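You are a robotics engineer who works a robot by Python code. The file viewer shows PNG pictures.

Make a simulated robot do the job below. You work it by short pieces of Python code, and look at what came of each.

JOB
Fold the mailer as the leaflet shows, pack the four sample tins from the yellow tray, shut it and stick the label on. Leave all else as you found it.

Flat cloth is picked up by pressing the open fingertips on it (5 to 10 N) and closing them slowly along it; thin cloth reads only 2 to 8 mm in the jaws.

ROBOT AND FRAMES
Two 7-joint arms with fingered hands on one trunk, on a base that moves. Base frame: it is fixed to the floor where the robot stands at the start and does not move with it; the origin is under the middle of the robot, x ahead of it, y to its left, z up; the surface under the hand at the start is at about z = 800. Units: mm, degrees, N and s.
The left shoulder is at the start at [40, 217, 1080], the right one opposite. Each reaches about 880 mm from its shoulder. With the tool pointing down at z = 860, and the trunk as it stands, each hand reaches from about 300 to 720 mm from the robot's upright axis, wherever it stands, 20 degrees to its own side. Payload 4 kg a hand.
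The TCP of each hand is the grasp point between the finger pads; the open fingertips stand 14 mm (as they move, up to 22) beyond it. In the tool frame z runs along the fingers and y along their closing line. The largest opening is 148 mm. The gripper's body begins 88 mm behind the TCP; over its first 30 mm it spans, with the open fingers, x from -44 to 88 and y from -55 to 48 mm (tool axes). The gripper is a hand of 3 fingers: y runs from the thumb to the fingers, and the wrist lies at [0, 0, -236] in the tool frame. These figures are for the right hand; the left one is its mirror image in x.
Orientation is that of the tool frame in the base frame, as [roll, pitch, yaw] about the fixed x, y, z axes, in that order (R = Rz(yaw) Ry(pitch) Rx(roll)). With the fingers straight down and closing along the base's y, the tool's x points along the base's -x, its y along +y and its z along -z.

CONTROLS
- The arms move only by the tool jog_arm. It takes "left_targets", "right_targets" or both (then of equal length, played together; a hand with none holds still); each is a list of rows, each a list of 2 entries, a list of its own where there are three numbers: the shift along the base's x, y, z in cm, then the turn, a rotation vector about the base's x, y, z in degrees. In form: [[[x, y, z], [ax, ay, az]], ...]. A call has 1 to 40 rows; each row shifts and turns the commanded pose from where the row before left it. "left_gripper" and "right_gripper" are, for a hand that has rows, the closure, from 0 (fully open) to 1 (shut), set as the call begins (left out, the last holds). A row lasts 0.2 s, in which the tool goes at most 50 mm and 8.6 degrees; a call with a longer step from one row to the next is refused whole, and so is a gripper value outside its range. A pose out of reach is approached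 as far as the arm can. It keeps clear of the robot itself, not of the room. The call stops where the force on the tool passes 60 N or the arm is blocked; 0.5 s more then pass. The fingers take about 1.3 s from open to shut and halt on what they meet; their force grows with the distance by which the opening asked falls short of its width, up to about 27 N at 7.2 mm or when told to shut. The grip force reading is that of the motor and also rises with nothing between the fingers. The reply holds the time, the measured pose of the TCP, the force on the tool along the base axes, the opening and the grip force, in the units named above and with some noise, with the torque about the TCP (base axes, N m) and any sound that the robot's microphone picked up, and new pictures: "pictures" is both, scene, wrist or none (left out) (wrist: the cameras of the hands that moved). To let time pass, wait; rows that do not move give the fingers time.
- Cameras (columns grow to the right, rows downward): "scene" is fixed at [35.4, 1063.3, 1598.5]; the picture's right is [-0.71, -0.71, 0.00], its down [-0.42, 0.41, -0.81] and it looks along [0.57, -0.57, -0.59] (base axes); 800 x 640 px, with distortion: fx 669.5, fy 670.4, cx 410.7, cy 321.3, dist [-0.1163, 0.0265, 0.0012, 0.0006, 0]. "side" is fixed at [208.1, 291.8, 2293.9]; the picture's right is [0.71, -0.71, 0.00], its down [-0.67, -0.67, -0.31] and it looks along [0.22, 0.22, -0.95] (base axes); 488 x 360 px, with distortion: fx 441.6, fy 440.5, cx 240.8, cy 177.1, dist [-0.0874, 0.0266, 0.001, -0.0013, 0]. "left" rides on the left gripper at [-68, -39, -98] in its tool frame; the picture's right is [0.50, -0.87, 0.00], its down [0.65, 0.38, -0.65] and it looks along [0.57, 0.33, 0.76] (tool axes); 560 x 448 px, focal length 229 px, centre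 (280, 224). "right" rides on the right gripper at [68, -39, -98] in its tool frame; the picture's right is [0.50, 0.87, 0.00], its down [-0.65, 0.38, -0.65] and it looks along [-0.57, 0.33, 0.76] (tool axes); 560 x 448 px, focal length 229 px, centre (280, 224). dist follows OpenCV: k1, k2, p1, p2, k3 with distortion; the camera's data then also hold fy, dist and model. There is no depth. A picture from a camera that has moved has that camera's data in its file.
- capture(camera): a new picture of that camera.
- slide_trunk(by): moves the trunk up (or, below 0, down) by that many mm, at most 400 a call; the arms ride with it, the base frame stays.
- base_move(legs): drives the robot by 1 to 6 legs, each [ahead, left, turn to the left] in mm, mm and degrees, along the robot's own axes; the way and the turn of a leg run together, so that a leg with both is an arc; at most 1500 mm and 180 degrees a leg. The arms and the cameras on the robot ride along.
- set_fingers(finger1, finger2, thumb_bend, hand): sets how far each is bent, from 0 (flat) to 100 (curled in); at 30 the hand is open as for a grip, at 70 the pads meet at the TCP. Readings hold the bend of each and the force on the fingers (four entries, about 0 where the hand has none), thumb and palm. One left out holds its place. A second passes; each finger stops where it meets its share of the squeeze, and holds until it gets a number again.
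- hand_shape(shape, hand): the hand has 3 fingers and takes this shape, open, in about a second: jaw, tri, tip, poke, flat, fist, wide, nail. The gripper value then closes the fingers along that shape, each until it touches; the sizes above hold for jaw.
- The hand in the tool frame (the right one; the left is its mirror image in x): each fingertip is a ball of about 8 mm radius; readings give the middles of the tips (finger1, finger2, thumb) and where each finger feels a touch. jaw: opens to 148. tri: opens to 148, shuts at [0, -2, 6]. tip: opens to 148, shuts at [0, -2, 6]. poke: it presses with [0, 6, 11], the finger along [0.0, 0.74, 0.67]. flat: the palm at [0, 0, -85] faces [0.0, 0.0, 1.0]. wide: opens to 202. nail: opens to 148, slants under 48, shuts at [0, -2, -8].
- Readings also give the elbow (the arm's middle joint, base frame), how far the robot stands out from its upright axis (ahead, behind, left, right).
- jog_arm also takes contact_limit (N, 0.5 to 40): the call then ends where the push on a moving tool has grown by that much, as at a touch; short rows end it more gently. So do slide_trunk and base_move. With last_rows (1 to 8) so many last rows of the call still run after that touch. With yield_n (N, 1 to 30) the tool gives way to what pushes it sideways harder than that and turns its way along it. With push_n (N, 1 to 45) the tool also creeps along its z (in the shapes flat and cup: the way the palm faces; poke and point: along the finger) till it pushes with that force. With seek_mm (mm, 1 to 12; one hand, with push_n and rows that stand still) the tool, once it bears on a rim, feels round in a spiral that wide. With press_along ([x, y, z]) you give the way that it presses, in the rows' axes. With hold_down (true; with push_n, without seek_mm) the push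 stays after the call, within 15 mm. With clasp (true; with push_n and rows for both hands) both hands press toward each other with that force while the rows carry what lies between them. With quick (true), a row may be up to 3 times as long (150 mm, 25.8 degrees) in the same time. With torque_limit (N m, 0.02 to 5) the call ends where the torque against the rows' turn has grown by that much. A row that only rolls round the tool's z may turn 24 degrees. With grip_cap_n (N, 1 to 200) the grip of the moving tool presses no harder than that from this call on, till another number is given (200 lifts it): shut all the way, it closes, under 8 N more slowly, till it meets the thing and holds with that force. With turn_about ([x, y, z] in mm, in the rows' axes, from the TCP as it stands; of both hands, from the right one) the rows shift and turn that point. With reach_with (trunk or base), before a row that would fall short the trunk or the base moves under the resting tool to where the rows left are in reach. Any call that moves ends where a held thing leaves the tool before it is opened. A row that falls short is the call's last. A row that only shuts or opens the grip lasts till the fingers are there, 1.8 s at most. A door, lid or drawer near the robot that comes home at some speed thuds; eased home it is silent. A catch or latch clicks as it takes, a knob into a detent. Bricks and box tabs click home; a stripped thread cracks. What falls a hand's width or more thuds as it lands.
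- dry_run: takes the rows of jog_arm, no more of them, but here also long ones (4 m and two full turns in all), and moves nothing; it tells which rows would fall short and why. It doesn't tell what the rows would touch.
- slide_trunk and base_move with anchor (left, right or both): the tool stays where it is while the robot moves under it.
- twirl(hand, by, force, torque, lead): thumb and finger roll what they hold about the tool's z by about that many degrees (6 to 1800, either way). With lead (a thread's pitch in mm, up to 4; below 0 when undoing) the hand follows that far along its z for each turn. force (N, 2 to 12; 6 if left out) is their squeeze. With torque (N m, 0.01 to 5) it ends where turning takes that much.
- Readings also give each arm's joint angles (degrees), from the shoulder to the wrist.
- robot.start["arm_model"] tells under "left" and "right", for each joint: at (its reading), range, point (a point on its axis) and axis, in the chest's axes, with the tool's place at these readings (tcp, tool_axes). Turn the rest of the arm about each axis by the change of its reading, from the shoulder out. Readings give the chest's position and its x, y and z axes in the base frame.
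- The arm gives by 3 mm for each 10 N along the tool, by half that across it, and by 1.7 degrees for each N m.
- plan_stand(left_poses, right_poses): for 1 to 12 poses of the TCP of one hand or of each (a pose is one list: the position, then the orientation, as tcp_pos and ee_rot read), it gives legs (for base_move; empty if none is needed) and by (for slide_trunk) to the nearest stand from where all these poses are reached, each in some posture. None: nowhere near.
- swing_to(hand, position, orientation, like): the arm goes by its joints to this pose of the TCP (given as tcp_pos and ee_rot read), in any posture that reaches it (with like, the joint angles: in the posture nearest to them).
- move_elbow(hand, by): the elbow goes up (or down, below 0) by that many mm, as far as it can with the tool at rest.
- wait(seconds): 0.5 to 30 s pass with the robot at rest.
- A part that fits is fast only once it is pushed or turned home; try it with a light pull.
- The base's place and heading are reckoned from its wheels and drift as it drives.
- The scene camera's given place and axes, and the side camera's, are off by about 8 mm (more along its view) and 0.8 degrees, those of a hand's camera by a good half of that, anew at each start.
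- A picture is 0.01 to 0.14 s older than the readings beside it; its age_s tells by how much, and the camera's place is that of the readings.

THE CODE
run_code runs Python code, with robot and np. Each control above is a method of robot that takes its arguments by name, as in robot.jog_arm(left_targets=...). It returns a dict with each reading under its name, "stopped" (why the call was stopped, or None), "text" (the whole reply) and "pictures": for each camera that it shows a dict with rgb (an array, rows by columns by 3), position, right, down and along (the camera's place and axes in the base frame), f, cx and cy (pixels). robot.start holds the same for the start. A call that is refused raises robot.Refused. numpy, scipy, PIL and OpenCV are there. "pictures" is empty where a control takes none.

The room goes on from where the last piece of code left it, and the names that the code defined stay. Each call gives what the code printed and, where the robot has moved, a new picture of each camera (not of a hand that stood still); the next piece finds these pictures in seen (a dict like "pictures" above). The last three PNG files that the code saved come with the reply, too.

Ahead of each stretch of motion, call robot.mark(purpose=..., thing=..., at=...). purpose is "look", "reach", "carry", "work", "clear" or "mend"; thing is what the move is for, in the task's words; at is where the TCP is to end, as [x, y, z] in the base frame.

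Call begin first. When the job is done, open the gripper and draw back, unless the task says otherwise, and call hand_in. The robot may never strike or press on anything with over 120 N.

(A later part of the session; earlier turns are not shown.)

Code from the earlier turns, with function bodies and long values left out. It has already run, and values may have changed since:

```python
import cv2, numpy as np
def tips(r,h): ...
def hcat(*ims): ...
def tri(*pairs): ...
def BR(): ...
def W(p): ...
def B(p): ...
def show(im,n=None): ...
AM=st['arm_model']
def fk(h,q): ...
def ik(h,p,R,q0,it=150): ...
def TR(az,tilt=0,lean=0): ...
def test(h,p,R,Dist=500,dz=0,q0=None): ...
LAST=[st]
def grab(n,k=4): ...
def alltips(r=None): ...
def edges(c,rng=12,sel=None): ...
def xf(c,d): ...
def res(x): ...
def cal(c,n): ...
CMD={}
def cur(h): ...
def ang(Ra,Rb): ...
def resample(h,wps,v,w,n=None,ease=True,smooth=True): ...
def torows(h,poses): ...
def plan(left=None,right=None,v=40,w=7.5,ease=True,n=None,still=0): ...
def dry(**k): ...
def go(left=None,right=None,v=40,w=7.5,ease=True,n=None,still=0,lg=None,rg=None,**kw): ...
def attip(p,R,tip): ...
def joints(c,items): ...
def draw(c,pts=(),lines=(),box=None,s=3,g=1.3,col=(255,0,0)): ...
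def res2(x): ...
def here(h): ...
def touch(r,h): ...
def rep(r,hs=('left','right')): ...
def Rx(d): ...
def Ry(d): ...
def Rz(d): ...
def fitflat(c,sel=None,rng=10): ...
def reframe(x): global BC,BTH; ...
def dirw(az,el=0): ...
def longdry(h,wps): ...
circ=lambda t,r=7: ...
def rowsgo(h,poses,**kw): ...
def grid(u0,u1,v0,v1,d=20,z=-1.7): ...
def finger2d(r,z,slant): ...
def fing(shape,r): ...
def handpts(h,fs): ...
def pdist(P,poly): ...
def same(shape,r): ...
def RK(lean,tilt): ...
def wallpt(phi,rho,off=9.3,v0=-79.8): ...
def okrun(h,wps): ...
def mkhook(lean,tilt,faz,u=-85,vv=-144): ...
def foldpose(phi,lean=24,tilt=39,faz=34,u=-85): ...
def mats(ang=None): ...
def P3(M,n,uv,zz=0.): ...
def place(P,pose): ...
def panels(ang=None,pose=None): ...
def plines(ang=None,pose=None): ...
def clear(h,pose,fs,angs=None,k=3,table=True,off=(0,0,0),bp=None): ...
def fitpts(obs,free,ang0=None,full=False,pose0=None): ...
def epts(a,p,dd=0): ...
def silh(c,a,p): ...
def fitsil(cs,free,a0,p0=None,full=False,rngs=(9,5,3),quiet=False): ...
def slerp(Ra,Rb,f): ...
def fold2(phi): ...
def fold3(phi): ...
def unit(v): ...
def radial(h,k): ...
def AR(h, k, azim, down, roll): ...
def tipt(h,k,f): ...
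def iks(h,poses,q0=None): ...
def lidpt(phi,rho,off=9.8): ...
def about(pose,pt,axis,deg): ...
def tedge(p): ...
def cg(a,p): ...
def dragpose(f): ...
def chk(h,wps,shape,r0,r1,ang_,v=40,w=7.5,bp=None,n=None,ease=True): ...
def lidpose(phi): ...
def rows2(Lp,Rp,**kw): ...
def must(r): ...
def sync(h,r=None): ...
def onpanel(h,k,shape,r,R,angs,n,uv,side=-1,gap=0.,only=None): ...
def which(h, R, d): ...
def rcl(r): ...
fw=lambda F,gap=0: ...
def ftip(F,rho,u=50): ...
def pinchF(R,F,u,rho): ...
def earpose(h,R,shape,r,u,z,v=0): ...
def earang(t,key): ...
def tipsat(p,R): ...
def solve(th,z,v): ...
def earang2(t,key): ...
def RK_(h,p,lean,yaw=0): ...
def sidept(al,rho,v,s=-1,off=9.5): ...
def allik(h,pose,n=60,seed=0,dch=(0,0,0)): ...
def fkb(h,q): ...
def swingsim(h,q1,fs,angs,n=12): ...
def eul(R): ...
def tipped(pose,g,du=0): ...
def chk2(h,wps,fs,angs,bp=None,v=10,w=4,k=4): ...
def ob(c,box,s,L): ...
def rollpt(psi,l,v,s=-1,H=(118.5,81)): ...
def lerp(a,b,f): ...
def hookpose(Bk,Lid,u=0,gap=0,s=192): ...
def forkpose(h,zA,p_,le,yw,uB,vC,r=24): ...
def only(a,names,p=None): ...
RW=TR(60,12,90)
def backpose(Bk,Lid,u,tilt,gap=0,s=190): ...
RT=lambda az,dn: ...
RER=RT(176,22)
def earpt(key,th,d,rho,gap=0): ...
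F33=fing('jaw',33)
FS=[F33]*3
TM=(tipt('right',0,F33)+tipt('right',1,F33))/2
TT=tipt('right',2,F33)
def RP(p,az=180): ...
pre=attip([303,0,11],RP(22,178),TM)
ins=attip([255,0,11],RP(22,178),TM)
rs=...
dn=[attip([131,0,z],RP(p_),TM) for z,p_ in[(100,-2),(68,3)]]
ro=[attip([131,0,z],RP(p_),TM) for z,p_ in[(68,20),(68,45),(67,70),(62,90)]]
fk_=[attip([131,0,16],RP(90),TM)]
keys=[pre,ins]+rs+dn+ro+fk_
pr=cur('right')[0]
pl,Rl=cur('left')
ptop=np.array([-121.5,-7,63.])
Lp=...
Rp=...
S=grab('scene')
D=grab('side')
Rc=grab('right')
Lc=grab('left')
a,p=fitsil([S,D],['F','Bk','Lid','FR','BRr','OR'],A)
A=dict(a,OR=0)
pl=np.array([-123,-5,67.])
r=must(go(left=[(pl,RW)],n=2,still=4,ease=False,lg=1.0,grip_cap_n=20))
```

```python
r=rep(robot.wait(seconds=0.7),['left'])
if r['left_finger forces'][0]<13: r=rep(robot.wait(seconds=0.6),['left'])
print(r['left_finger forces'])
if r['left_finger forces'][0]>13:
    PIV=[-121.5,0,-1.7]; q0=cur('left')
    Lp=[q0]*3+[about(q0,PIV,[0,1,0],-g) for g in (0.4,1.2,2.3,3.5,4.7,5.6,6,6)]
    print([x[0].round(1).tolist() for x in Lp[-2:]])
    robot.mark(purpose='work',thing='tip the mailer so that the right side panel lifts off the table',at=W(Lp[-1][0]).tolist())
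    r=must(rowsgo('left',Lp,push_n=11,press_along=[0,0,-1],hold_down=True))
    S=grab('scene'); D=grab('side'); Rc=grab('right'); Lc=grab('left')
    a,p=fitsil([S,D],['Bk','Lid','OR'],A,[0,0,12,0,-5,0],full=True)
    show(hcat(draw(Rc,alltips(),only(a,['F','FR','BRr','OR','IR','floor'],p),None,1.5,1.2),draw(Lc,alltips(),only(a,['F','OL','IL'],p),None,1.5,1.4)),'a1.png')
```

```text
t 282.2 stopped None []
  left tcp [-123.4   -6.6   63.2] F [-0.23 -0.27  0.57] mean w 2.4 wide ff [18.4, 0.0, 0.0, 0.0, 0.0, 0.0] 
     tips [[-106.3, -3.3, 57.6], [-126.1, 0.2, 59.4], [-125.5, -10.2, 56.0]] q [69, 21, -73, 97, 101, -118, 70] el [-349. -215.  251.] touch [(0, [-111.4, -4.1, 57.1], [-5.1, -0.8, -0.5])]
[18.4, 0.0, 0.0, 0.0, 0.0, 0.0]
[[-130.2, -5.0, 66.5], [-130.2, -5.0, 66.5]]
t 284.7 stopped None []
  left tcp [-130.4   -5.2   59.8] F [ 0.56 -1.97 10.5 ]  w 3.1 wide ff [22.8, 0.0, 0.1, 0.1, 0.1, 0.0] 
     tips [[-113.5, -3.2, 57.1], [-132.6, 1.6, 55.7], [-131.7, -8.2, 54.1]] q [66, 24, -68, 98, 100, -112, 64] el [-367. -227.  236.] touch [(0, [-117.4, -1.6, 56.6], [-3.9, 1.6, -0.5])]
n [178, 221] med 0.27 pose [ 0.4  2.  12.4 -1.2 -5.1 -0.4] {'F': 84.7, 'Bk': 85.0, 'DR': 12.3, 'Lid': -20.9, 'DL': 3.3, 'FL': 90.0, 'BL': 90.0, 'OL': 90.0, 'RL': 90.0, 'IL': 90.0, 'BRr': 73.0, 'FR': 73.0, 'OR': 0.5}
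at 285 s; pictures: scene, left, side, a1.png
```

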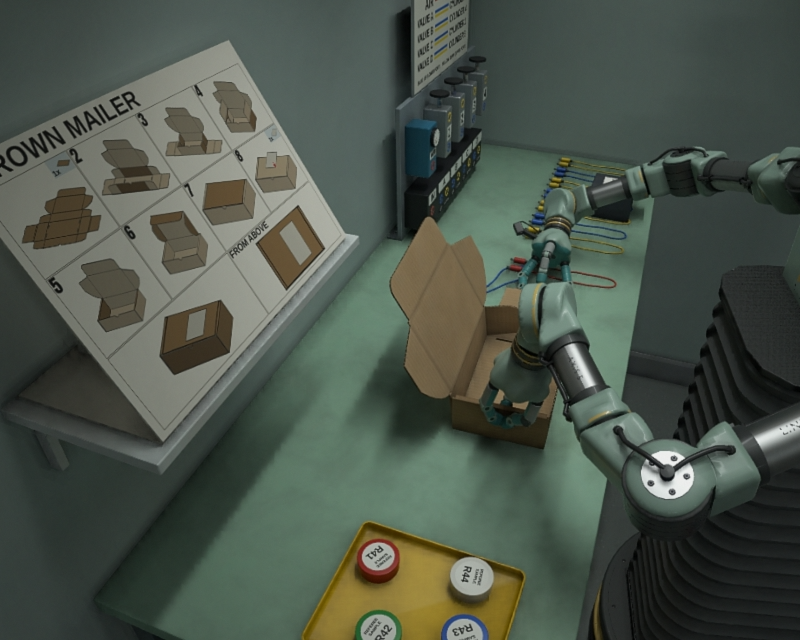

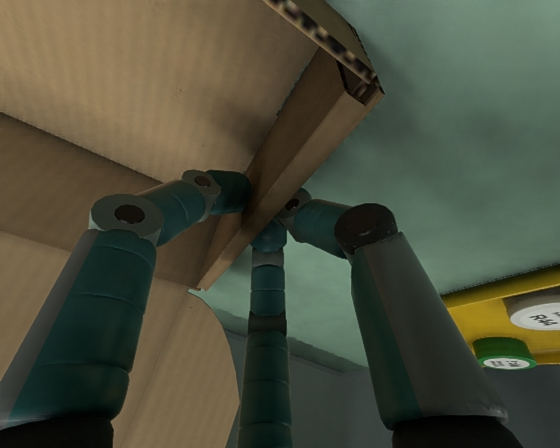

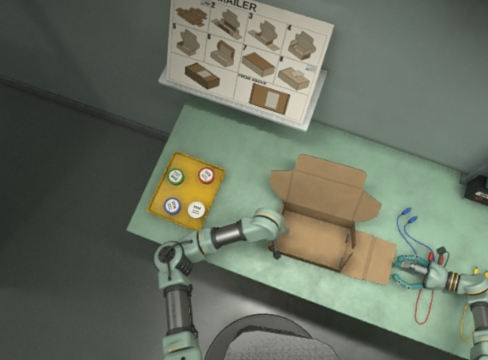

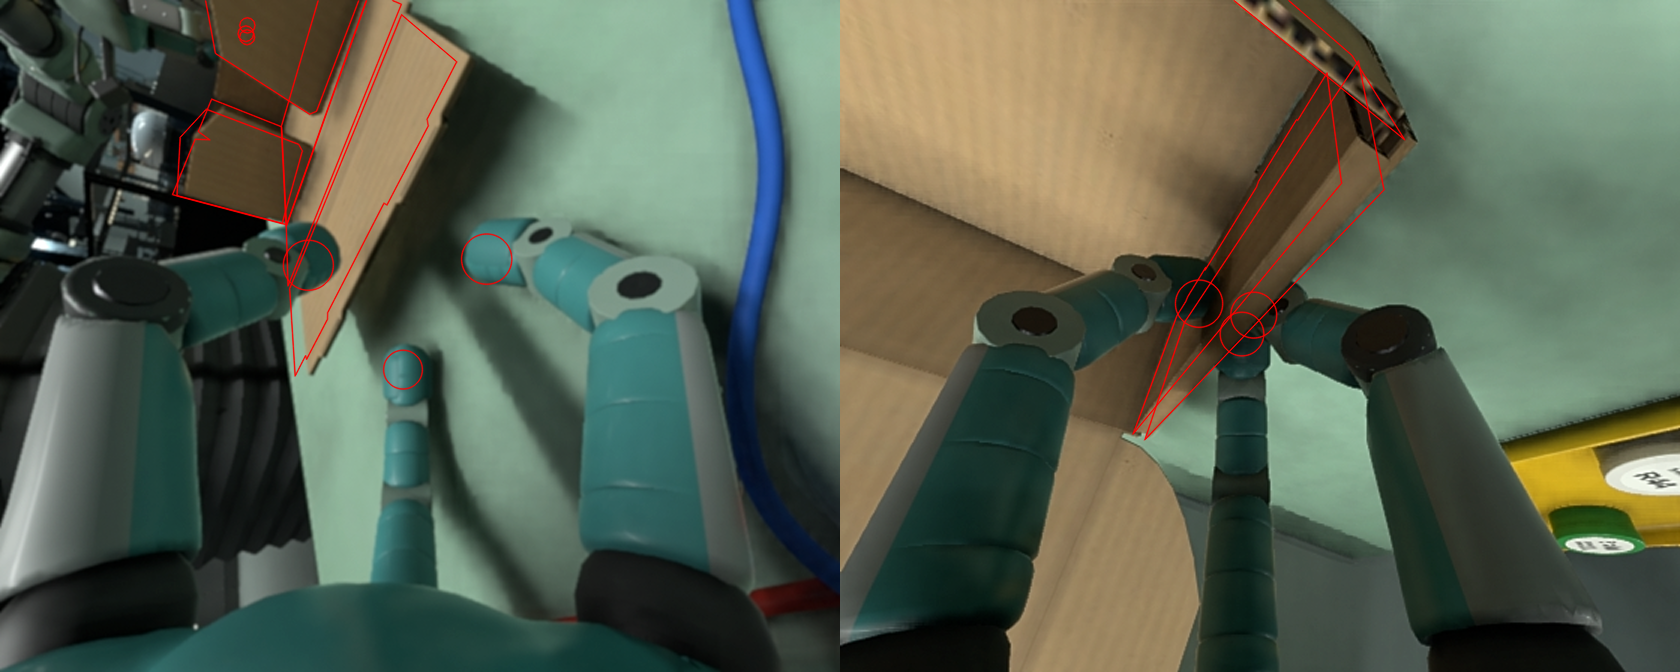

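```python
ins=attip([255,0,13.5],RP(22,179),TM)
robot.mark(purpose='reach',thing='right side panel of the mailer (fingers under it)',at=W(ins[0]).tolist())
r=must(go(right=[ins],v=16,rg=rcl(33)))
sync('left'); q1=cur('left'); print(q1[0])
Lp=[about(q1,PIV,[0,1,0],g) for g in (1,2.8,4.6,6,6.5,6.5)]
robot.mark(purpose='work',thing='set the mailer down and hold it',at=W(Lp[-1][0]).tolist())
r=must(rowsgo('left',Lp,push_n=14,press_along=[0,0,-1],hold_down=True)); rep(r,['right'])
S=grab('scene'); D=grab('side'); Rc=grab('right')
a,p=fitsil([S,D],['Bk','Lid','OR'],dict(A,OR=9),[0,0,0,0,0,0],full=True)
show(hcat(draw(Rc,alltips(),only(a,['F','FR','BRr','OR','IR','floor'],p),None,1.5,1.2),draw(D,alltips(),plines(a,p),(260,140,440,300),4.2,1.2)),'a1.png')
```

```text
t 285.9 stopped None []
  right tcp [254.5   0.8  30.5] F [ 0.36  0.26 -0.8 ]  w 49.4 jaw ff [0.0, 0.0, 0.1, 0.0, 0.0, 0.1] 
     tips [[254.9, 30.2, 13.9], [254.7, -27.2, 13.8], [236.6, 0.7, 59.0]] q [44, 63, -67, 72, -50, 77, -128] el [ 519. -256.  238.] touch None
[-130.59   -4.8    56.31]
t 287.4 stopped None []
  left tcp [-125.6   -5.7   59.9] F [-0.38 -2.05 14.4 ]  w 2.8 wide ff [23.0, 0.0, 0.1, 0.0, 0.0, 0.0] 
     tips [[-109.1, -3.6, 55.3], [-128.2, 1.1, 56.1], [-128.2, -8.9, 53.9]] q [69, 21, -73, 97, 100, -117, 69] el [-352. -217.  249.] touch [(0, [-113.7, -3.5, 55.3], [-4.6, 0.1, -0.0])]
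t 287.4 stopped None []
  right tcp [254.1   0.6  30.5] F [ 0.4   0.13 -0.3 ]  w 49.8 jaw ff [0.3, 0.3, 0.0, 0.0, 0.0, 0.0] 
     tips [[254.5, 29.9, 13.9], [254.4, -27.5, 12.4], [236.3, 0.4, 59.0]] q [44, 63, -67, 72, -50, 77, -128] el [ 519. -256.  238.] touch [(0, [252.8, 30.0, 20.5], [-1.8, 0.0, 6.6])]
n [189, 260] med 0.3 pose [ 0.9  2.2  3.2 -1.  -0.8 -0.3] {'F': 84.7, 'Bk': 84.8, 'DR': 12.3, 'Lid': -20.9, 'DL': 3.3, 'FL': 90.0, 'BL': 90.0, 'OL': 90.0, 'RL': 90.0, 'IL': 90.0, 'BRr': 73.0, 'FR': 73.0, 'OR': 8.1}
at 287 s; pictures: scene, right, left, side, a1.png
```

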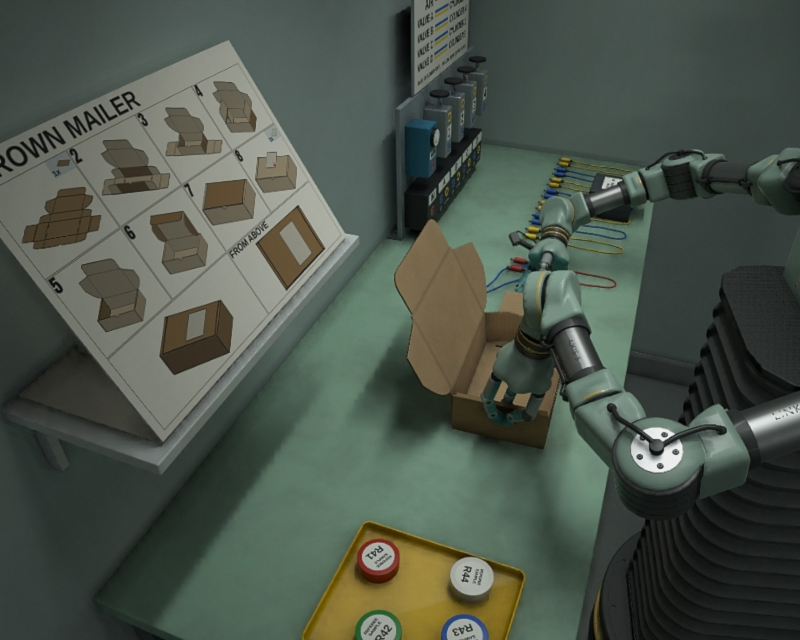

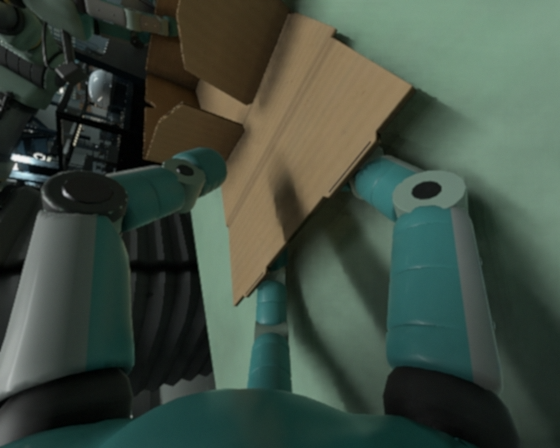

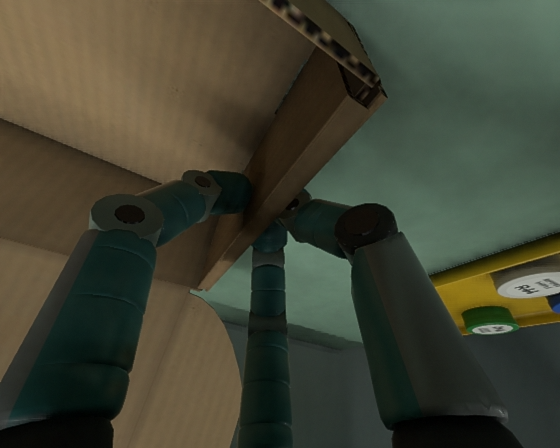

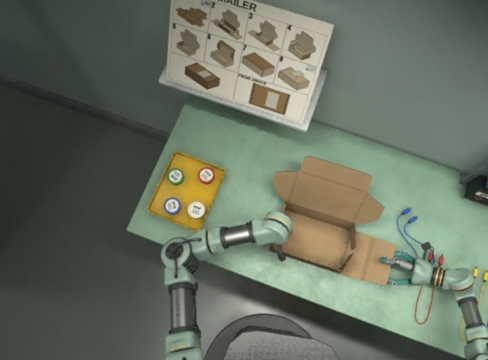

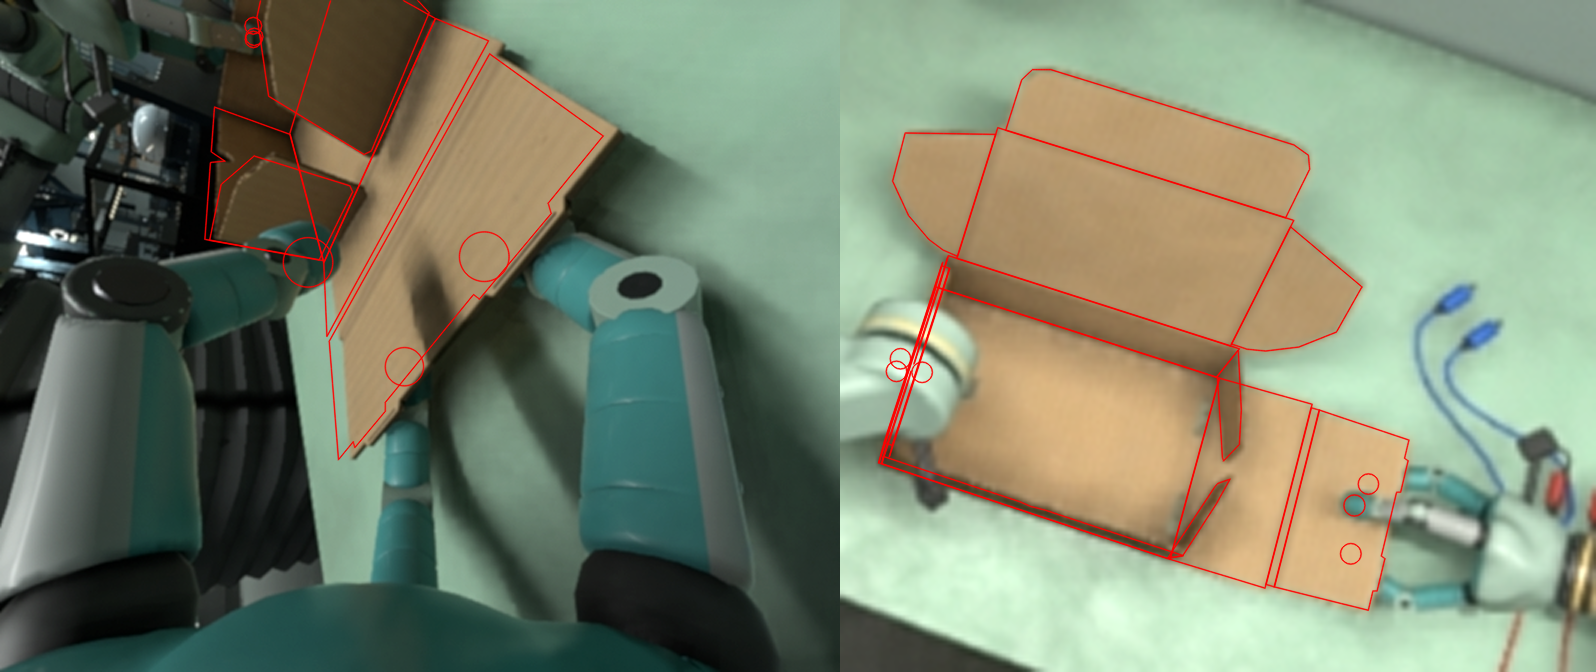

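```python
rs=[attip(sidept(al,rho,0,s=1,off=10),RP(p_),TM) for al,rho,p_ in[(16,134,21),(28,132,18),(42,129,14)]]
robot.mark(purpose='work',thing='raise the right side wall',at=W(rs[-1][0]).tolist())
r=must(go(right=rs,v=14,rg=rcl(33),still=1)); rep(r,['left'])
S=grab('scene'); D=grab('side'); Rc=grab('right')
a,p=fitsil([S,D],['Bk','Lid','OR','RR'],dict(A,OR=40,FR=80,BRr=80),[0,0,2,0,0,0],full=True)
show(hcat(draw(S,alltips(),plines(a,p),(400,200,620,460),2.58,1.4),draw(D,alltips(),plines(a,p),(260,140,440,300),4.2,1.2)),'a1.png')
```

```text
t 289.3 stopped None []
  right tcp [225.    3.   94.8] F [ 2.2   0.33 -1.4 ]  w 50.0 jaw ff [0.4, 1.6, 0.1, 0.0, 0.0, 0.0] 
     tips [[222.8, 32.2, 76.0], [223.3, -25.1, 76.8], [211.2, 2.5, 125.5]] q [45, 64, -63, 78, -45, 78, -125] el [ 523. -254.  247.] touch [(0, [213.4, 33.6, 79.6], [-9.4, 1.4, 3.5]), (1, [214.0, -26.2, 78.5], [-9.3, -1.1, 1.6])]
t 289.3 stopped None []
  left tcp [-127.9   -5.3   59.1] F [-7.36 -2.29 14.6 ]  w 3.6 wide ff [23.6, 0.0, 0.0, 0.0, 32.8, 0.1] 
     tips [[-112.3, -2.8, 53.6], [-132.0, 0.9, 55.1], [-130.3, -8.1, 53.0]] q [69, 21, -73, 97, 100, -118, 69] el [-351. -212.  251.] touch [(0, [-116.8, -2.2, 54.4], [-4.5, 0.6, 0.8]), (2, [-128.5, -6.5, 53.6], [1.8, 1.6, 0.6])]
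n [168, 249] med 0.31 pose [ 2.7  3.3 11.8 -0.  -6.1  0.1] {'F': 84.7, 'Bk': 84.5, 'DR': 12.3, 'Lid': -21.8, 'DL': 3.3, 'FL': 90.0, 'BL': 90.0, 'OL': 90.0, 'RL': 90.0, 'IL': 90.0, 'BRr': 80.0, 'FR': 80.0, 'OR': 19.3, 'RR': 17.1}
at 289 s; pictures: scene, right, left, side, a1.png
```

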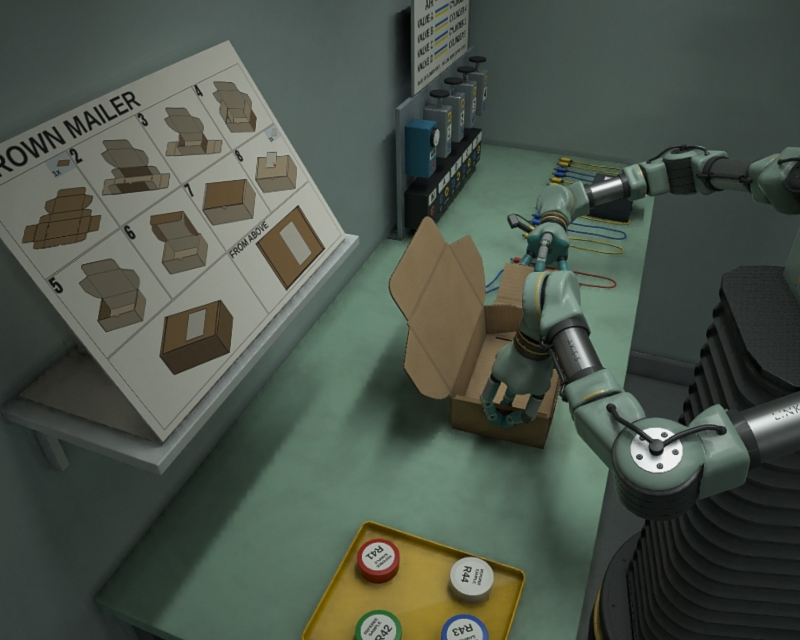

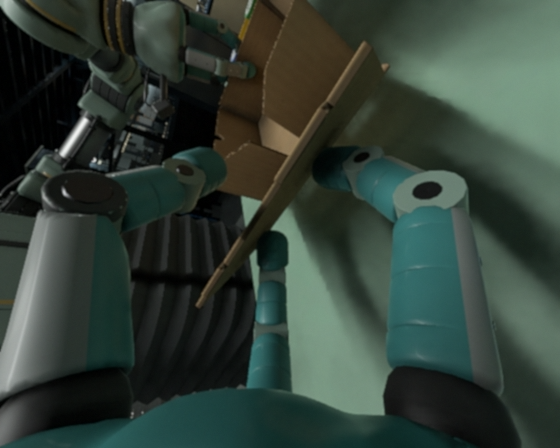

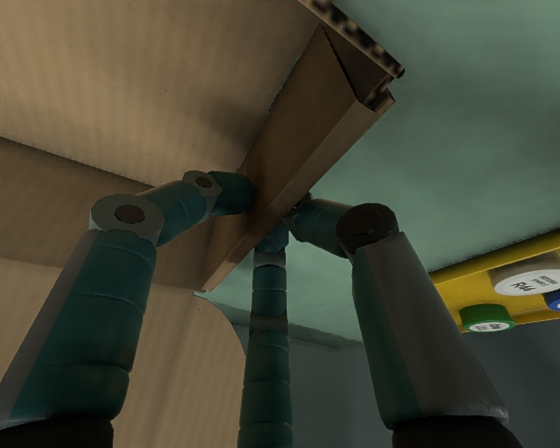

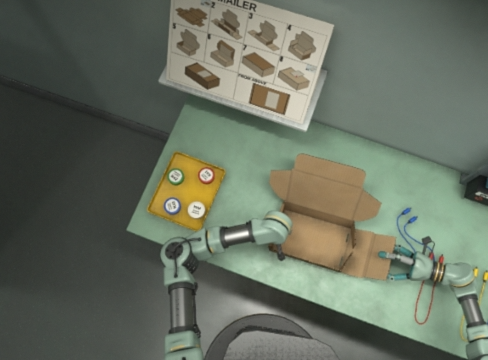

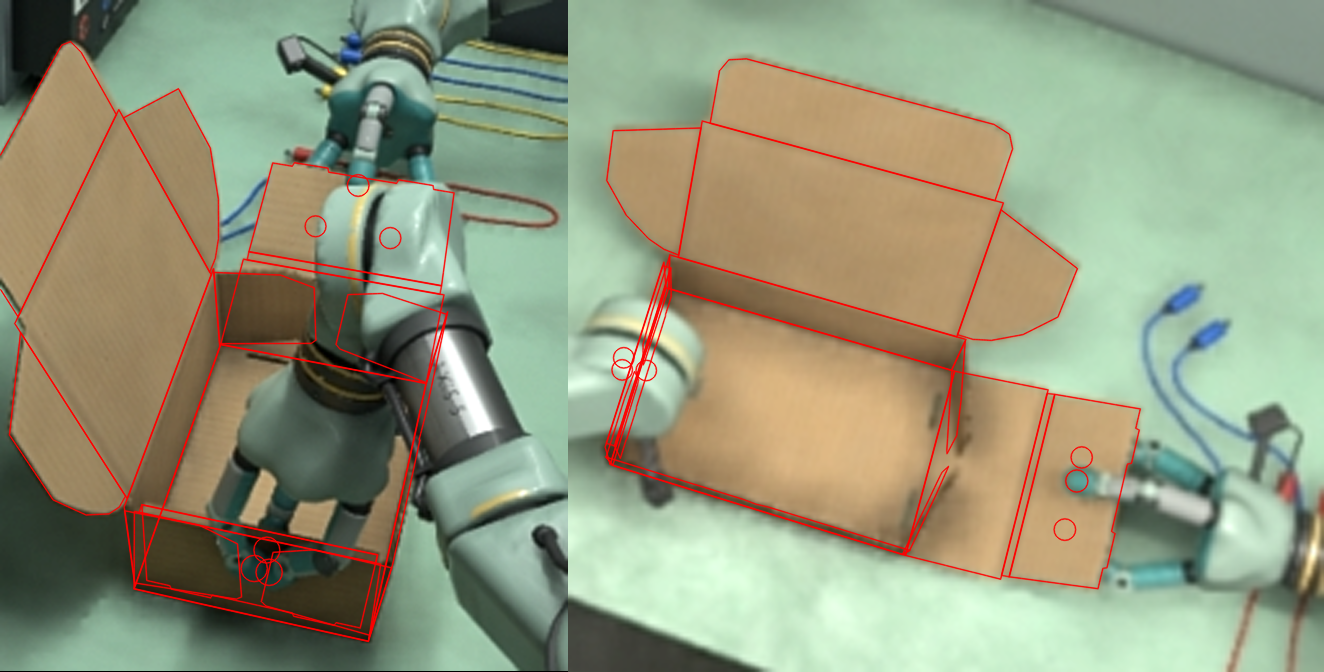

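```python
A=dict(A,OR=12,RR=3,FR=73,BRr=73)
def hookL(tilt,az,r,u0,t0=20,z=11,v=0):
    R=TR(az,tilt,0); k=which('left',TR(az,0,0),[-1,0,0]); f=fing('wide',r)
    return attip([u0-9*np.radians(tilt-t0),v,z],R,tipt('left',k,f))
for rr in (50,55):
  f=fing('wide',rr); T3=np.array([tipt('left',k,f) for k in range(3)])
  for az in (0,120):
    u0=141-1.5*rr*np.cos(np.radians(20))+(2 if rr==50 else 0)
    print('r',rr,'az',az,'u0',round(u0))
    qs=[hookL(t,az,rr,u0) for t in (20,30,40,50,62)]
    for q,t in zip(qs,(20,30,40,50,62)):
        T=q[0]+T3@q[1].T; fb=T[np.argmax(T[:,1])]; ff=T[np.argmin(T[:,1])]
        eb,ef=earang(fb,'BRr'),earang(ff,'FR')
        print(' ',t,T.round().tolist(),eb,ef,clear('left',q,[f]*3,dict(A,FR=max(73,ef[0]),BRr=max(73,eb[0])),k=7)[1:])
    print(okrun('left',[(np.array([-122,-5,110.]),RW),(qs[0][0]+[0,0,70],qs[0][1])]+qs)); print(iks('left',[(qs[0][0]+[0,0,70],qs[0][1])]+qs))
```

```text
r 50 az 0 u0 73
  20 [[143.0, -43.0, 37.0], [143.0, 43.0, 37.0], [73.0, 0.0, 11.0]] (69.0, 44.4, 32.9) (68.8, 44.1, 33.3) [('f0m/FR', -1.6), ('f1d/BRr', 0.6), ('f0d/FR', 0.8), ('f2tip/floor', 1.0), ('f1tip/BRr', 2.6), ('f0tip/FR', 2.7)]
  30 [[136.0, -43.0, 48.0], [136.0, 43.0, 48.0], [71.0, 0.0, 11.0]] (78.7, 41.9, 44.6) (78.6, 41.5, 45.0) [('f0m/FR', -7.2), ('f1d/BRr', -6.3), ('f0d/FR', -6.2), ('f1tip/BRr', -1.8), ('f0tip/FR', -1.7), ('f2tip/floor', 1.0)]
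  40 [[127.0, -43.0, 59.0], [127.0, 43.0, 59.0], [69.0, 0.0, 11.0]] (91.9, 39.9, 55.2) (92.0, 39.3, 55.6) [('f1d/BRr', -6.9), ('f1m/BRr', -5.9), ('f0m/FR', -5.6), ('f1tip/BRr', -3.2), ('f0tip/FR', -3.1), ('f2tip/floor', 1.0)]
  50 [[116.0, -43.0, 68.0], [116.0, 43.0, 68.0], [68.0, 0.0, 11.0]] (107.5, 39.8, 64.3) (107.8, 39.1, 64.8) [('f0tip/FR', -4.1), ('f1d/BRr', -3.2), ('f0d/FR', -2.8), ('cam/F', 0.1), ('f2tip/floor', 1.0), ('f1m/BRr', 1.9)]
  62 [[101.0, -43.0, 77.0], [101.0, 43.0, 77.0], [66.0, 0.0, 11.0]] (125.8, 43.9, 73.0) (126.4, 43.1, 73.5) [('f1tip/BRr', 0.6), ('f0tip/FR', 0.9), ('f2tip/floor', 1.0), ('f2d/floor', 3.8), ('f1d/BRr', 3.8), ('f2m/floor', 4.1)]
OK
[([69, -8, -61, 67, 105, -113, 3], 0, [-167, -177, 252]), ([61, -9, -61, 63, 95, -106, -5], 0, [-159, -194, 211]), ([58, -4, -56, 69, 97, -101, -11], 0, [-188, -205, 188]), ([53, -1, -50, 71, 99, -96, -18], 0, [-210, -219, 166]), ([49, 1, -45, 72, 103, -92, -26], 0, [-224, -235, 145]), ([45, 3, -38, 70, 110, -90, -38], 0, [-231, -254, 124])]
r 50 az 120 u0 73
  20 [[143.0, 43.0, 37.0], [73.0, -0.0, 11.0], [143.0, -43.0, 37.0]] (69.0, 44.4, 32.9) (68.8, 44.1, 33.3) [('f2m/FR', -1.6), ('f0d/BRr', 0.6), ('f2d/FR', 0.8), ('f1tip/floor', 1.0), ('f0tip/BRr', 2.6), ('f2tip/FR', 2.7)]
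  30 [[136.0, 43.0, 48.0], [71.0, 0.0, 11.0], [136.0, -43.0, 48.0]] (78.7, 41.9, 44.6) (78.6, 41.5, 45.0) [('f2m/FR', -7.2), ('f0d/BRr', -6.3), ('f2d/FR', -6.2), ('f0tip/BRr', -1.8), ('f2tip/FR', -1.7), ('f1tip/floor', 1.0)]
  40 [[127.0, 43.0, 59.0], [69.0, 0.0, 11.0], [127.0, -43.0, 59.0]] (91.9, 39.9, 55.2) (92.0, 39.3, 55.6) [('f0d/BRr', -6.9), ('f0m/BRr', -5.9), ('f2m/FR', -5.6), ('f0tip/BRr', -3.2), ('f2tip/FR', -3.1), ('f1tip/floor', 1.0)]
  50 [[116.0, 43.0, 68.0], [68.0, 0.0, 11.0], [116.0, -43.0, 68.0]] (107.5, 39.8, 64.3) (107.8, 39.1, 64.8) [('f2tip/FR', -4.1), ('f0d/BRr', -3.2), ('f2d/FR', -2.8), ('f1tip/floor', 1.0), ('f0m/BRr', 1.9), ('f2m/FR', 2.2)]
  62 [[101.0, 43.0, 77.0], [66.0, 0.0, 11.0], [101.0, -43.0, 77.0]] (125.8, 43.9, 73.0) (126.4, 43.1, 73.5) [('f2tip/FR', 0.9), ('f1tip/floor', 1.0), ('f1d/floor', 3.8), ('f0d/BRr', 3.8), ('f1m/floor', 4.1), ('f2d/FR', 4.2)]
OK
[([75, -6, -72, 67, 110, -101, 120], 0, [-183, -168, 283]), ([68, -6, -73, 64, 102, -96, 114], 0, [-176, -181, 239]), ([64, -1, -68, 69, 102, -90, 108], 0, [-209, -191, 217]), ([59, 3, -62, 71, 104, -85, 100], 0, [-234, -205, 193]), ([55, 6, -57, 72, 108, -81, 91], 0, [-251, -223, 170]), ([49, 7, -50, 70, 116, -79, 78], 0, [-259, -244, 144])]
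r 55 az 0 u0 63
  20 [[141.0, -48.0, 39.0], [141.0, 48.0, 39.0], [63.0, 0.0, 11.0]] (69.6, 40.0, 35.9) (69.4, 39.7, 36.2) [('f0m/FR', -4.1), ('f1d/BRr', -1.5), ('f0d/FR', -1.3), ('f2tip/floor', 1.0), ('f1tip/BRr', 1.4), ('f0tip/FR', 1.5)]
  30 [[133.0, -48.0, 52.0], [133.0, 48.0, 52.0], [62.0, 0.0, 11.0]] (81.5, 37.3, 48.8) (81.3, 36.8, 49.1) [('f1m/BRr', -8.7), ('f0d/FR', -7.7), ('f1d/BRr', -7.7), ('f0tip/FR', -2.2), ('f1tip/BRr', -2.2), ('f2tip/floor', 1.0)]
  40 [[124.0, -48.0, 64.0], [124.0, 48.0, 64.0], [60.0, 0.0, 11.0]] (97.6, 35.5, 60.4) (97.7, 34.9, 60.8) [('f0d/FR', -5.3), ('f0tip/FR', -3.5), ('f1tip/BRr', -3.5), ('f1m/BRr', -1.1), ('f0m/FR', -0.8), ('f2tip/floor', 1.0)]
  50 [[112.0, -48.0, 74.0], [112.0, 48.0, 74.0], [59.0, 0.0, 11.0]] (115.8, 36.5, 70.5) (116.3, 35.8, 70.9) [('f0tip/FR', -0.6), ('f2tip/floor', 1.0), ('f1d/BRr', 2.5), ('f0d/FR', 2.9), ('cam/F', 3.5), ('f2tip/table', 4.2)]
  62 [[96.0, -48.0, 84.0], [96.0, 48.0, 84.0], [57.0, 0.0, 11.0]] (134.6, 43.1, 80.0) (135.5, 42.3, 80.4) [('f2tip/floor', 1.0), ('f2tip/table', 4.2), ('f2d/floor', 4.9), ('f1tip/BRr', 5.7), ('f2m/floor', 5.9), ('f0tip/FR', 6.0)]
OK
[([69, -8, -61, 68, 105, -113, 4], 0, [-171, -177, 252]), ([62, -8, -61, 64, 96, -107, -5], 0, [-163, -194, 210]), ([58, -4, -55, 69, 97, -102, -10], 0, [-193, -204, 189]), ([54, 0, -50, 72, 100, -97, -18], 0, [-214, -219, 167]), ([49, 2, -44, 73, 104, -93, -26], 0, [-228, -235, 146]), ([45, 3, -38, 71, 111, -90, -37], 0, [-236, -254, 125])]
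r 55 az 120 u0 63
  20 [[141.0, 48.0, 39.0], [63.0, 0.0, 11.0], [141.0, -48.0, 39.0]] (69.6, 40.0, 35.9) (69.4, 39.7, 36.2) [('f2m/FR', -4.1), ('f0d/BRr', -1.5), ('f2d/FR', -1.3), ('f1tip/floor', 1.0), ('f0tip/BRr', 1.4), ('f2tip/FR', 1.5)]
  30 [[133.0, 48.0, 52.0], [62.0, 0.0, 11.0], [133.0, -48.0, 52.0]] (81.5, 37.3, 48.8) (81.3, 36.8, 49.1) [('f0m/BRr', -8.7), ('f2d/FR', -7.7), ('f0d/BRr', -7.7), ('f2tip/FR', -2.2), ('f0tip/BRr', -2.2), ('f1tip/floor', 1.0)]
  40 [[124.0, 48.0, 64.0], [60.0, 0.0, 11.0], [124.0, -48.0, 64.0]] (97.6, 35.5, 60.4) (97.7, 34.9, 60.8) [('f2d/FR', -5.3), ('f2tip/FR', -3.5), ('f0tip/BRr', -3.5), ('f0m/BRr', -1.1), ('f2m/FR', -0.8), ('f1tip/floor', 1.0)]
  50 [[112.0, 48.0, 74.0], [59.0, 0.0, 11.0], [112.0, -48.0, 74.0]] (115.8, 36.5, 70.5) (116.3, 35.8, 70.9) [('f2tip/FR', -0.6), ('f1tip/floor', 1.0), ('f0d/BRr', 2.5), ('f2d/FR', 2.9), ('f1tip/table', 4.2), ('f0m/BRr', 7.3)]
  62 [[96.0, 48.0, 84.0], [57.0, 0.0, 11.0], [96.0, -48.0, 84.0]] (134.6, 43.1, 80.0) (135.5, 42.3, 80.4) [('f1tip/table', 4.2), ('f1d/floor', 4.9), ('f0tip/BRr', 5.7), ('f1m/floor', 5.9), ('f2tip/FR', 6.0), ('f1d/table', 8.1)]
OK
[([75, -5, -72, 68, 110, -101, 120], 0, [-187, -167, 284]), ([68, -6, -73, 64, 102, -96, 114], 0, [-180, -181, 240]), ([64, 0, -68, 69, 103, -90, 108], 0, [-214, -191, 218]), ([60, 4, -62, 72, 105, -85, 100], 0, [-239, -206, 195]), ([55, 7, -57, 73, 109, -82, 91], 0, [-256, -223, 171]), ([49, 8, -50, 71, 117, -79, 79], 0, [-265, -244, 145])]
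at 289 s; pictures: scene, side
```

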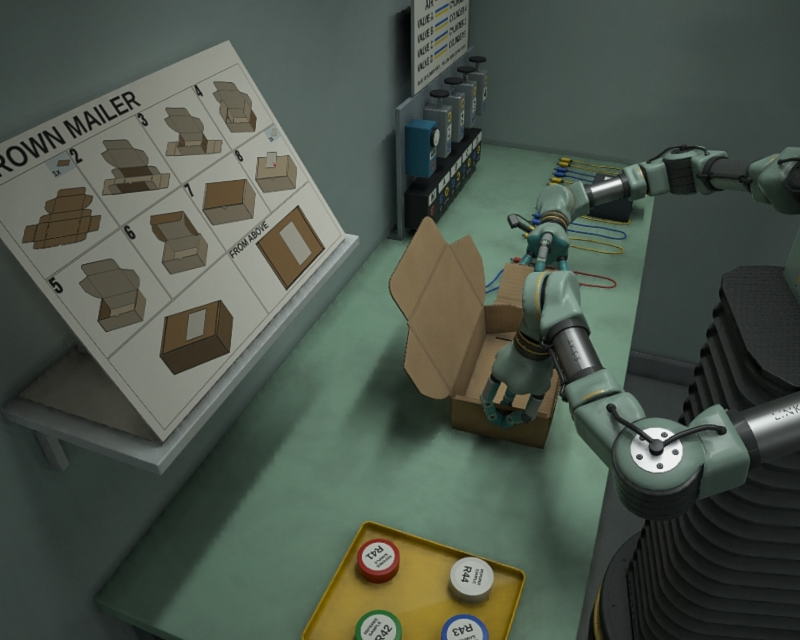

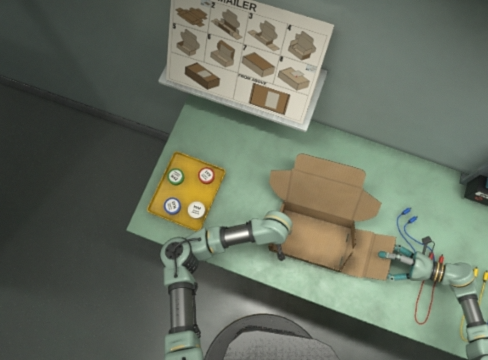

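```python
def earth(q,f,key,an,th0=60):
    P,Rr,Nm=handpts('left',[f]*3); P=q[0]+P@q[1].T
    for th in np.arange(th0,140,1.):
        if (pdist(P,panels(dict(an,**{key:th}))[key])-Rr).min()>-0.5: return th
    return 140
for rr,t0,u0 in ((58,20,66),(62,18,58),(62,22,62),(66,18,52)):
    f=fing('wide',rr); T3=np.array([tipt('left',k,f) for k in range(3)]); print('r',rr,u0)
    th=60
    for t in (t0,25,30,35,40,45,50,55):
        q=hookL(t,120,rr,u0,t0); T=q[0]+T3@q[1].T
        th=earth(q,f,'BRr',A,th)
        free=clear('left',q,[f]*3,dict(A,FR=90,BRr=90),k=1)
        print('  ',t,T[0].round(),th,'if 90:',free,[x for x in clear('left',q,[f]*3,dict(A,FR=th,BRr=th,OR=70),k=14) if x[0].split('/')[1] in('OR','IR','F','Bk','Lid','DR')][:3])
```

```text
r 58 66
   20 [148.  50.  41.] 70.0 if 90: [('f1tip/floor', 1.0)] [('f0m/OR', -10.5), ('f2m/OR', -10.5), ('f0d/OR', -9.5)]
   25 [144.  50.  48.] 77.0 if 90: [('f1tip/floor', 1.0)] [('f2tip/OR', -8.5), ('f0tip/OR', -8.5), ('f2d/OR', -6.8)]
   30 [140.  50.  55.] 86.0 if 90: [('f1tip/floor', 1.0)] [('f0tip/OR', -9.8), ('f2tip/OR', -9.8), ('f0d/OR', 0.4)]
   35 [135.  50.  61.] 92.0 if 90: [('f0m/BRr', -1.1)] [('f2tip/OR', -3.1), ('f0tip/OR', -3.1), ('f0d/OR', 8.1)]
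   40 [130.  50.  67.] 97.0 if 90: [('f0d/BRr', -2.5)] [('f0tip/OR', 4.0), ('f2tip/OR', 4.0), ('f0tip/IR', 10.9)]
   45 [124.  50.  73.] 101.0 if 90: [('f0tip/BRr', -4.1)] [('f0tip/OR', 11.5), ('f2tip/OR', 11.5)]
   50 [117.  50.  78.] 105.0 if 90: [('f0tip/BRr', -4.7)] [('f0tip/OR', 19.3), ('f2tip/OR', 19.3)]
   55 [110.  50.  82.] 105.0 if 90: [('f1tip/floor', 1.0)] [('f2tip/F', 24.1)]
r 62 58
   18 [146.  54.  40.] 71.0 if 90: [('f1tip/floor', 1.0)] [('f0m/OR', -9.6), ('f2m/OR', -9.6), ('f0d/OR', -8.6)]
   25 [141.  54.  50.] 81.0 if 90: [('f1tip/floor', 1.0)] [('f0tip/OR', -7.7), ('f2tip/OR', -7.7), ('f0d/OR', -2.8)]
   30 [137.  54.  58.] 91.0 if 90: [('f0m/BRr', -0.7)] [('f2tip/OR', -5.9), ('f0tip/OR', -5.9), ('f0d/OR', 4.8)]
   35 [132.  54.  64.] 95.0 if 90: [('f0d/BRr', -2.3)] [('f0tip/OR', 1.3), ('f2tip/OR', 1.3), ('f0tip/IR', 10.7)]
   40 [126.  54.  71.] 100.0 if 90: [('f0tip/BRr', -4.1)] [('f0tip/OR', 8.9), ('f2tip/OR', 8.9), ('f0tip/IR', 12.9)]
   45 [120.  54.  77.] 103.0 if 90: [('f0tip/BRr', -5.0)] [('f0tip/OR', 16.8), ('f2tip/OR', 16.8)]
   50 [113.  54.  82.] 103.0 if 90: [('f1tip/floor', 1.0)] [('f2tip/F', 20.8), ('f0tip/Bk', 21.4)]
   55 [106.  54.  87.] 103.0 if 90: [('f1tip/floor', 1.0)] [('f2tip/F', 22.5), ('f0tip/Bk', 23.0), ('f0tip/Lid', 23.0)]
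r 62 62
   22 [148.  54.  46.] 69.0 if 90: [('f1tip/floor', 1.0)] [('f2d/OR', -8.5), ('f0d/OR', -8.5), ('f2m/OR', -7.9)]
   25 [146.  54.  50.] 73.0 if 90: [('f1tip/floor', 1.0)] [('f2tip/OR', -7.9), ('f0tip/OR', -7.9), ('f0d/OR', -7.2)]
   30 [141.  54.  58.] 82.0 if 90: [('f1tip/floor', 1.0)] [('f2tip/OR', -9.8), ('f0tip/OR', -9.8), ('f0d/OR', 0.5)]
   35 [136.  54.  64.] 86.0 if 90: [('f1tip/floor', 1.0)] [('f0tip/OR', -3.1), ('f2tip/OR', -3.1), ('f0tip/IR', 6.8)]
   40 [130.  54.  71.] 90.0 if 90: [('f0tip/BRr', -0.5)] [('f0tip/OR', 4.5), ('f2tip/OR', 4.5), ('f0tip/IR', 8.5)]
   45 [124.  54.  77.] 94.0 if 90: [('f0tip/BRr', -2.0)] [('f0tip/OR', 12.4), ('f2tip/OR', 12.4)]
   50 [117.  54.  82.] 94.0 if 90: [('f0tip/BRr', 0.1)] []
   55 [110.  54.  87.] 94.0 if 90: [('f1tip/floor', 1.0)] [('f2tip/F', 22.5), ('f0tip/DR', 22.9), ('f0tip/Bk', 23.0)]
r 66 52
   18 [146.  57.  42.] 72.0 if 90: [('f1tip/floor', 1.0)] [('f2d/OR', -8.6), ('f0d/OR', -8.6), ('f0m/OR', -8.0)]
   25 [141.  57.  53.] 83.0 if 90: [('f1tip/floor', 1.0)] [('f2tip/OR', -8.8), ('f0tip/OR', -8.8), ('f0d/OR', -1.0)]
   30 [136.  57.  60.] 89.0 if 90: [('f0m/BRr', -0.1)] [('f0tip/OR', -4.1), ('f2tip/OR', -4.1), ('f0d/OR', 6.9)]
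   35 [130.  57.  68.] 92.0 if 90: [('f0tip/BRr', -1.1)] [('f0tip/OR', 3.5), ('f2tip/OR', 3.5), ('f0tip/IR', 9.7)]
   40 [124.  57.  75.] 96.0 if 90: [('f0tip/BRr', -2.7)] [('f0tip/OR', 11.5), ('f2tip/OR', 11.5), ('f0tip/IR', 13.5)]
   45 [118.  57.  81.] 97.0 if 90: [('f0tip/BRr', -1.0)] [('f2tip/F', 17.1), ('f0tip/DR', 17.4), ('f0tip/Bk', 17.7)]
   50 [111.  57.  87.] 97.0 if 90: [('f1tip/floor', 1.0)] [('f2tip/F', 19.3), ('f0tip/DR', 19.4), ('f0tip/Bk', 19.7)]
   55 [103.  57.  92.] 97.0 if 90: [('f1tip/floor', 1.0)] [('f2tip/F', 22.0), ('f0tip/Lid', 22.1), ('f0tip/Bk', 22.2)]
at 289 s; pictures: none, as the robot has not moved
```

```python
FH=fing('wide',60); HK=lambda t,dz=0,du=0: hookL(t,120,60,62+du,18,z=11+dz)
low=[attip(sidept(al,rho,0,s=1,off=10),RP(p_),TM) for al,rho,p_ in[(28,131,18),(12.5,133,21)]]
robot.mark(purpose='mend',thing='right side wall (ease it back off the ears)',at=W(low[-1][0]).tolist())
r=must(go(right=low,v=18,rg=rcl(33))); rep(r,['left'])
sync('left'); pl,Rl=cur('left')
S=grab('scene'); D=grab('side')
a,p=fitsil([S,D],['Bk','Lid','OR','RR'],dict(A,OR=11),[0,0,0,0,0,0])
h0=HK(18,4,2)
wl=[(pl+[0,0,3],Rl),(pl+[0,0,8],Rl),(pl+[0,0,22],Rl),(np.array([-118,-5,112.]),slerp(Rl,h0[1],.1))]
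wl2=[(np.array([-20,-3,125.]),slerp(Rl,h0[1],.6)),(h0[0]+[-15,0,78],h0[1]),(h0[0]+[4,0,55],h0[1]),(h0[0]+[3,0,20],h0[1]),h0]
CM=CMD['left']; CMD['left']=(W(wl[-1][0]),BR()@wl[-1][1]); chk2('left',wl2,[FH]*3,dict(A,OR=12),bp=p,k=5); CMD['left']=CM
```

```text
t 290.9 stopped None []
  right tcp [251.    2.   35.8] F [ 0.4  -0.09 -0.4 ]  w 49.3 jaw ff [0.0, 0.1, 0.0, 0.0, 0.1, 0.0] 
     tips [[250.9, 31.4, 19.1], [251.6, -26.1, 17.8], [233.7, 1.6, 64.6]] q [44, 62, -65, 70, -51, 80, -129] el [ 517. -252.  232.] touch None
t 290.9 stopped None []
  left tcp [-122.4   -5.2   60.3] F [ 0.04 -0.13 13.9 ]  w 3.6 wide ff [23.1, 0.0, 0.0, 0.0, 0.1, 0.1] 
     tips [[-106.0, -3.1, 55.1], [-124.5, 1.3, 57.3], [-126.2, -7.8, 55.0]] q [69, 21, -73, 97, 100, -117, 69] el [-348. -213.  250.] touch [(0, [-109.7, -3.8, 55.6], [-3.7, -0.7, 0.5])]
n [178, 253] med 0.45 pose [2.6 2.7 0.  0.  0.  0.1] {'F': 84.7, 'Bk': 83.8, 'DR': 12.3, 'Lid': -21.3, 'DL': 3.3, 'FL': 90.0, 'BL': 90.0, 'OL': 90.0, 'RL': 90.0, 'IL': 90.0, 'BRr': 73.0, 'FR': 73.0, 'OR': 10.8, 'RR': 4.5}
left 31 tightest [(1.3, 30, 'f0m/BRr'), (4.2, 29, 'f0m/BRr'), (8.5, 28, 'f0d/BRr'), (11.0, 27, 'f0tip/BRr'), (13.7, 26, 'f0tip/BRr')]
at 291 s; pictures: scene, right, left, side
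```

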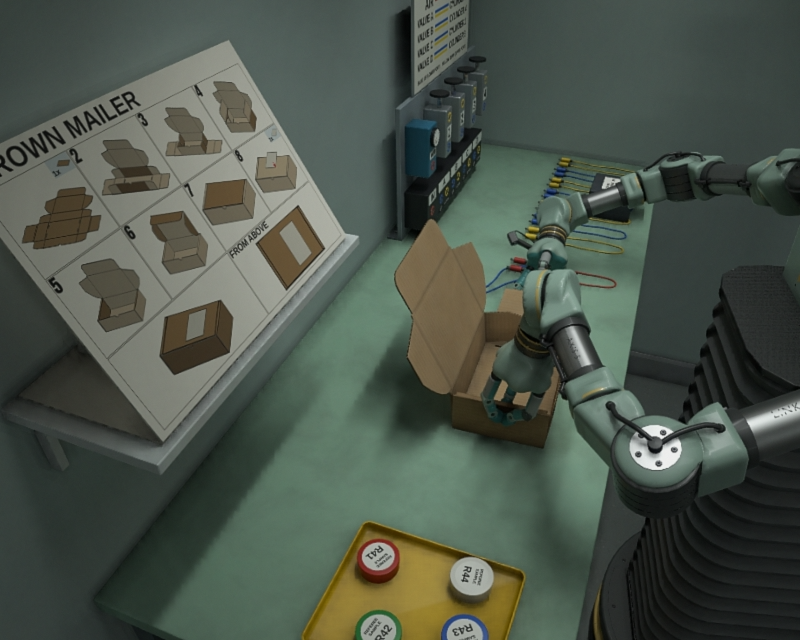

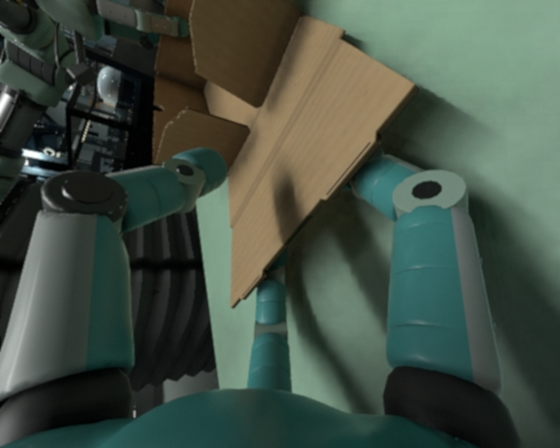

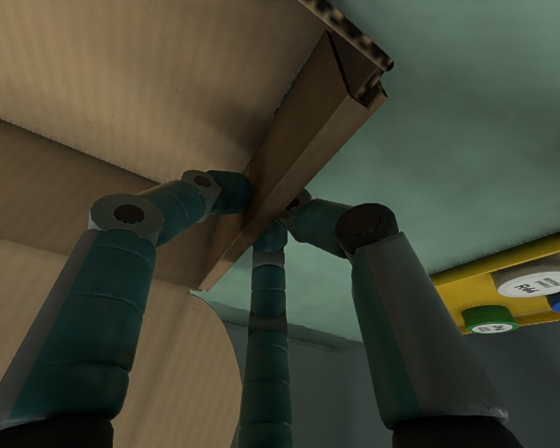

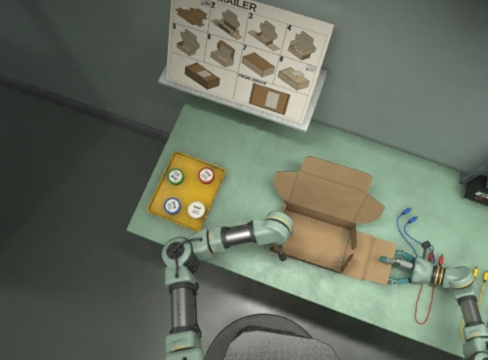

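```python
reframe([p[0],p[1],p[5]]); A=dict(a,F=83)
sync('left'); pl,Rl=cur('left'); h0=HK(18,4,3)
wl=[(pl+[0,0,3],Rl),(pl+[0,0,8],Rl),(pl+[0,0,22],Rl),(pl+[2,0,45],slerp(Rl,h0[1],.08))]
wl2=[(np.array([-100,-5,120.]),slerp(Rl,h0[1],.25)),(np.array([-10,-3,128.]),slerp(Rl,h0[1],.68)),(h0[0]+[-18,0,82],h0[1]),(h0[0]+[4,0,58],h0[1])]
CM=CMD['left']; CMD['left']=(W(wl[-1][0]),BR()@wl[-1][1]); rest=resample('left',wl2,42,7.8,ease=False); CMD['left']=CM
print(len(rest),min(clear('left',q,[FH]*3,A,k=1)[0][::-1] for q in rest))
robot.mark(purpose='reach',thing='right ears of the mailer (to hold them in)',at=W(h0[0]).tolist())
r=must(rowsgo('left',wl+rest,left_gripper=(109-60)/101,grip_cap_n=200))
S=grab('scene'); D=grab('side'); Lc=grab('left'); Rc=grab('right')
a,p=fitsil([S,D],['Bk','Lid','OR','RR','F'],A,[0,0,0,0,0,0])
show(hcat(draw(Lc,alltips(),only(a,['F','FR','Bk','BRr','OR','floor'],p),None,1.5,1.3),draw(Rc,alltips(),only(a,['F','FR','Bk','BRr','OR','floor'],p),None,1.5,1.3)),'a1.png')
```

```text
9 (14.5, 'f2tip/OL')
t 294.1 stopped None []
  left tcp [120.8  -1.   90.8] F [-0.58 -0.04 -0.7 ]  w 105.1 wide ff [0.0, 0.0, 0.0, 0.1, 0.0, 0.0] 
     tips [[151.6, 51.0, 93.7], [65.8, -1.0, 66.2], [151.5, -52.8, 94.3]] q [77, -7, -77, 66, 111, -98, 120] el [-181. -167.  291.] touch None
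n [214, 222] med 0.45 pose [-1.4 -1.7  0.   0.   0.   0.2] {'F': 86.3, 'Bk': 82.3, 'DR': 12.3, 'Lid': -18.7, 'DL': 3.3, 'FL': 90.0, 'BL': 90.0, 'OL': 90.0, 'RL': 90.0, 'IL': 90.0, 'BRr': 73.0, 'FR': 73.0, 'OR': 13.9, 'RR': -2.1}
at 294 s; pictures: scene, left, side, a1.png
```

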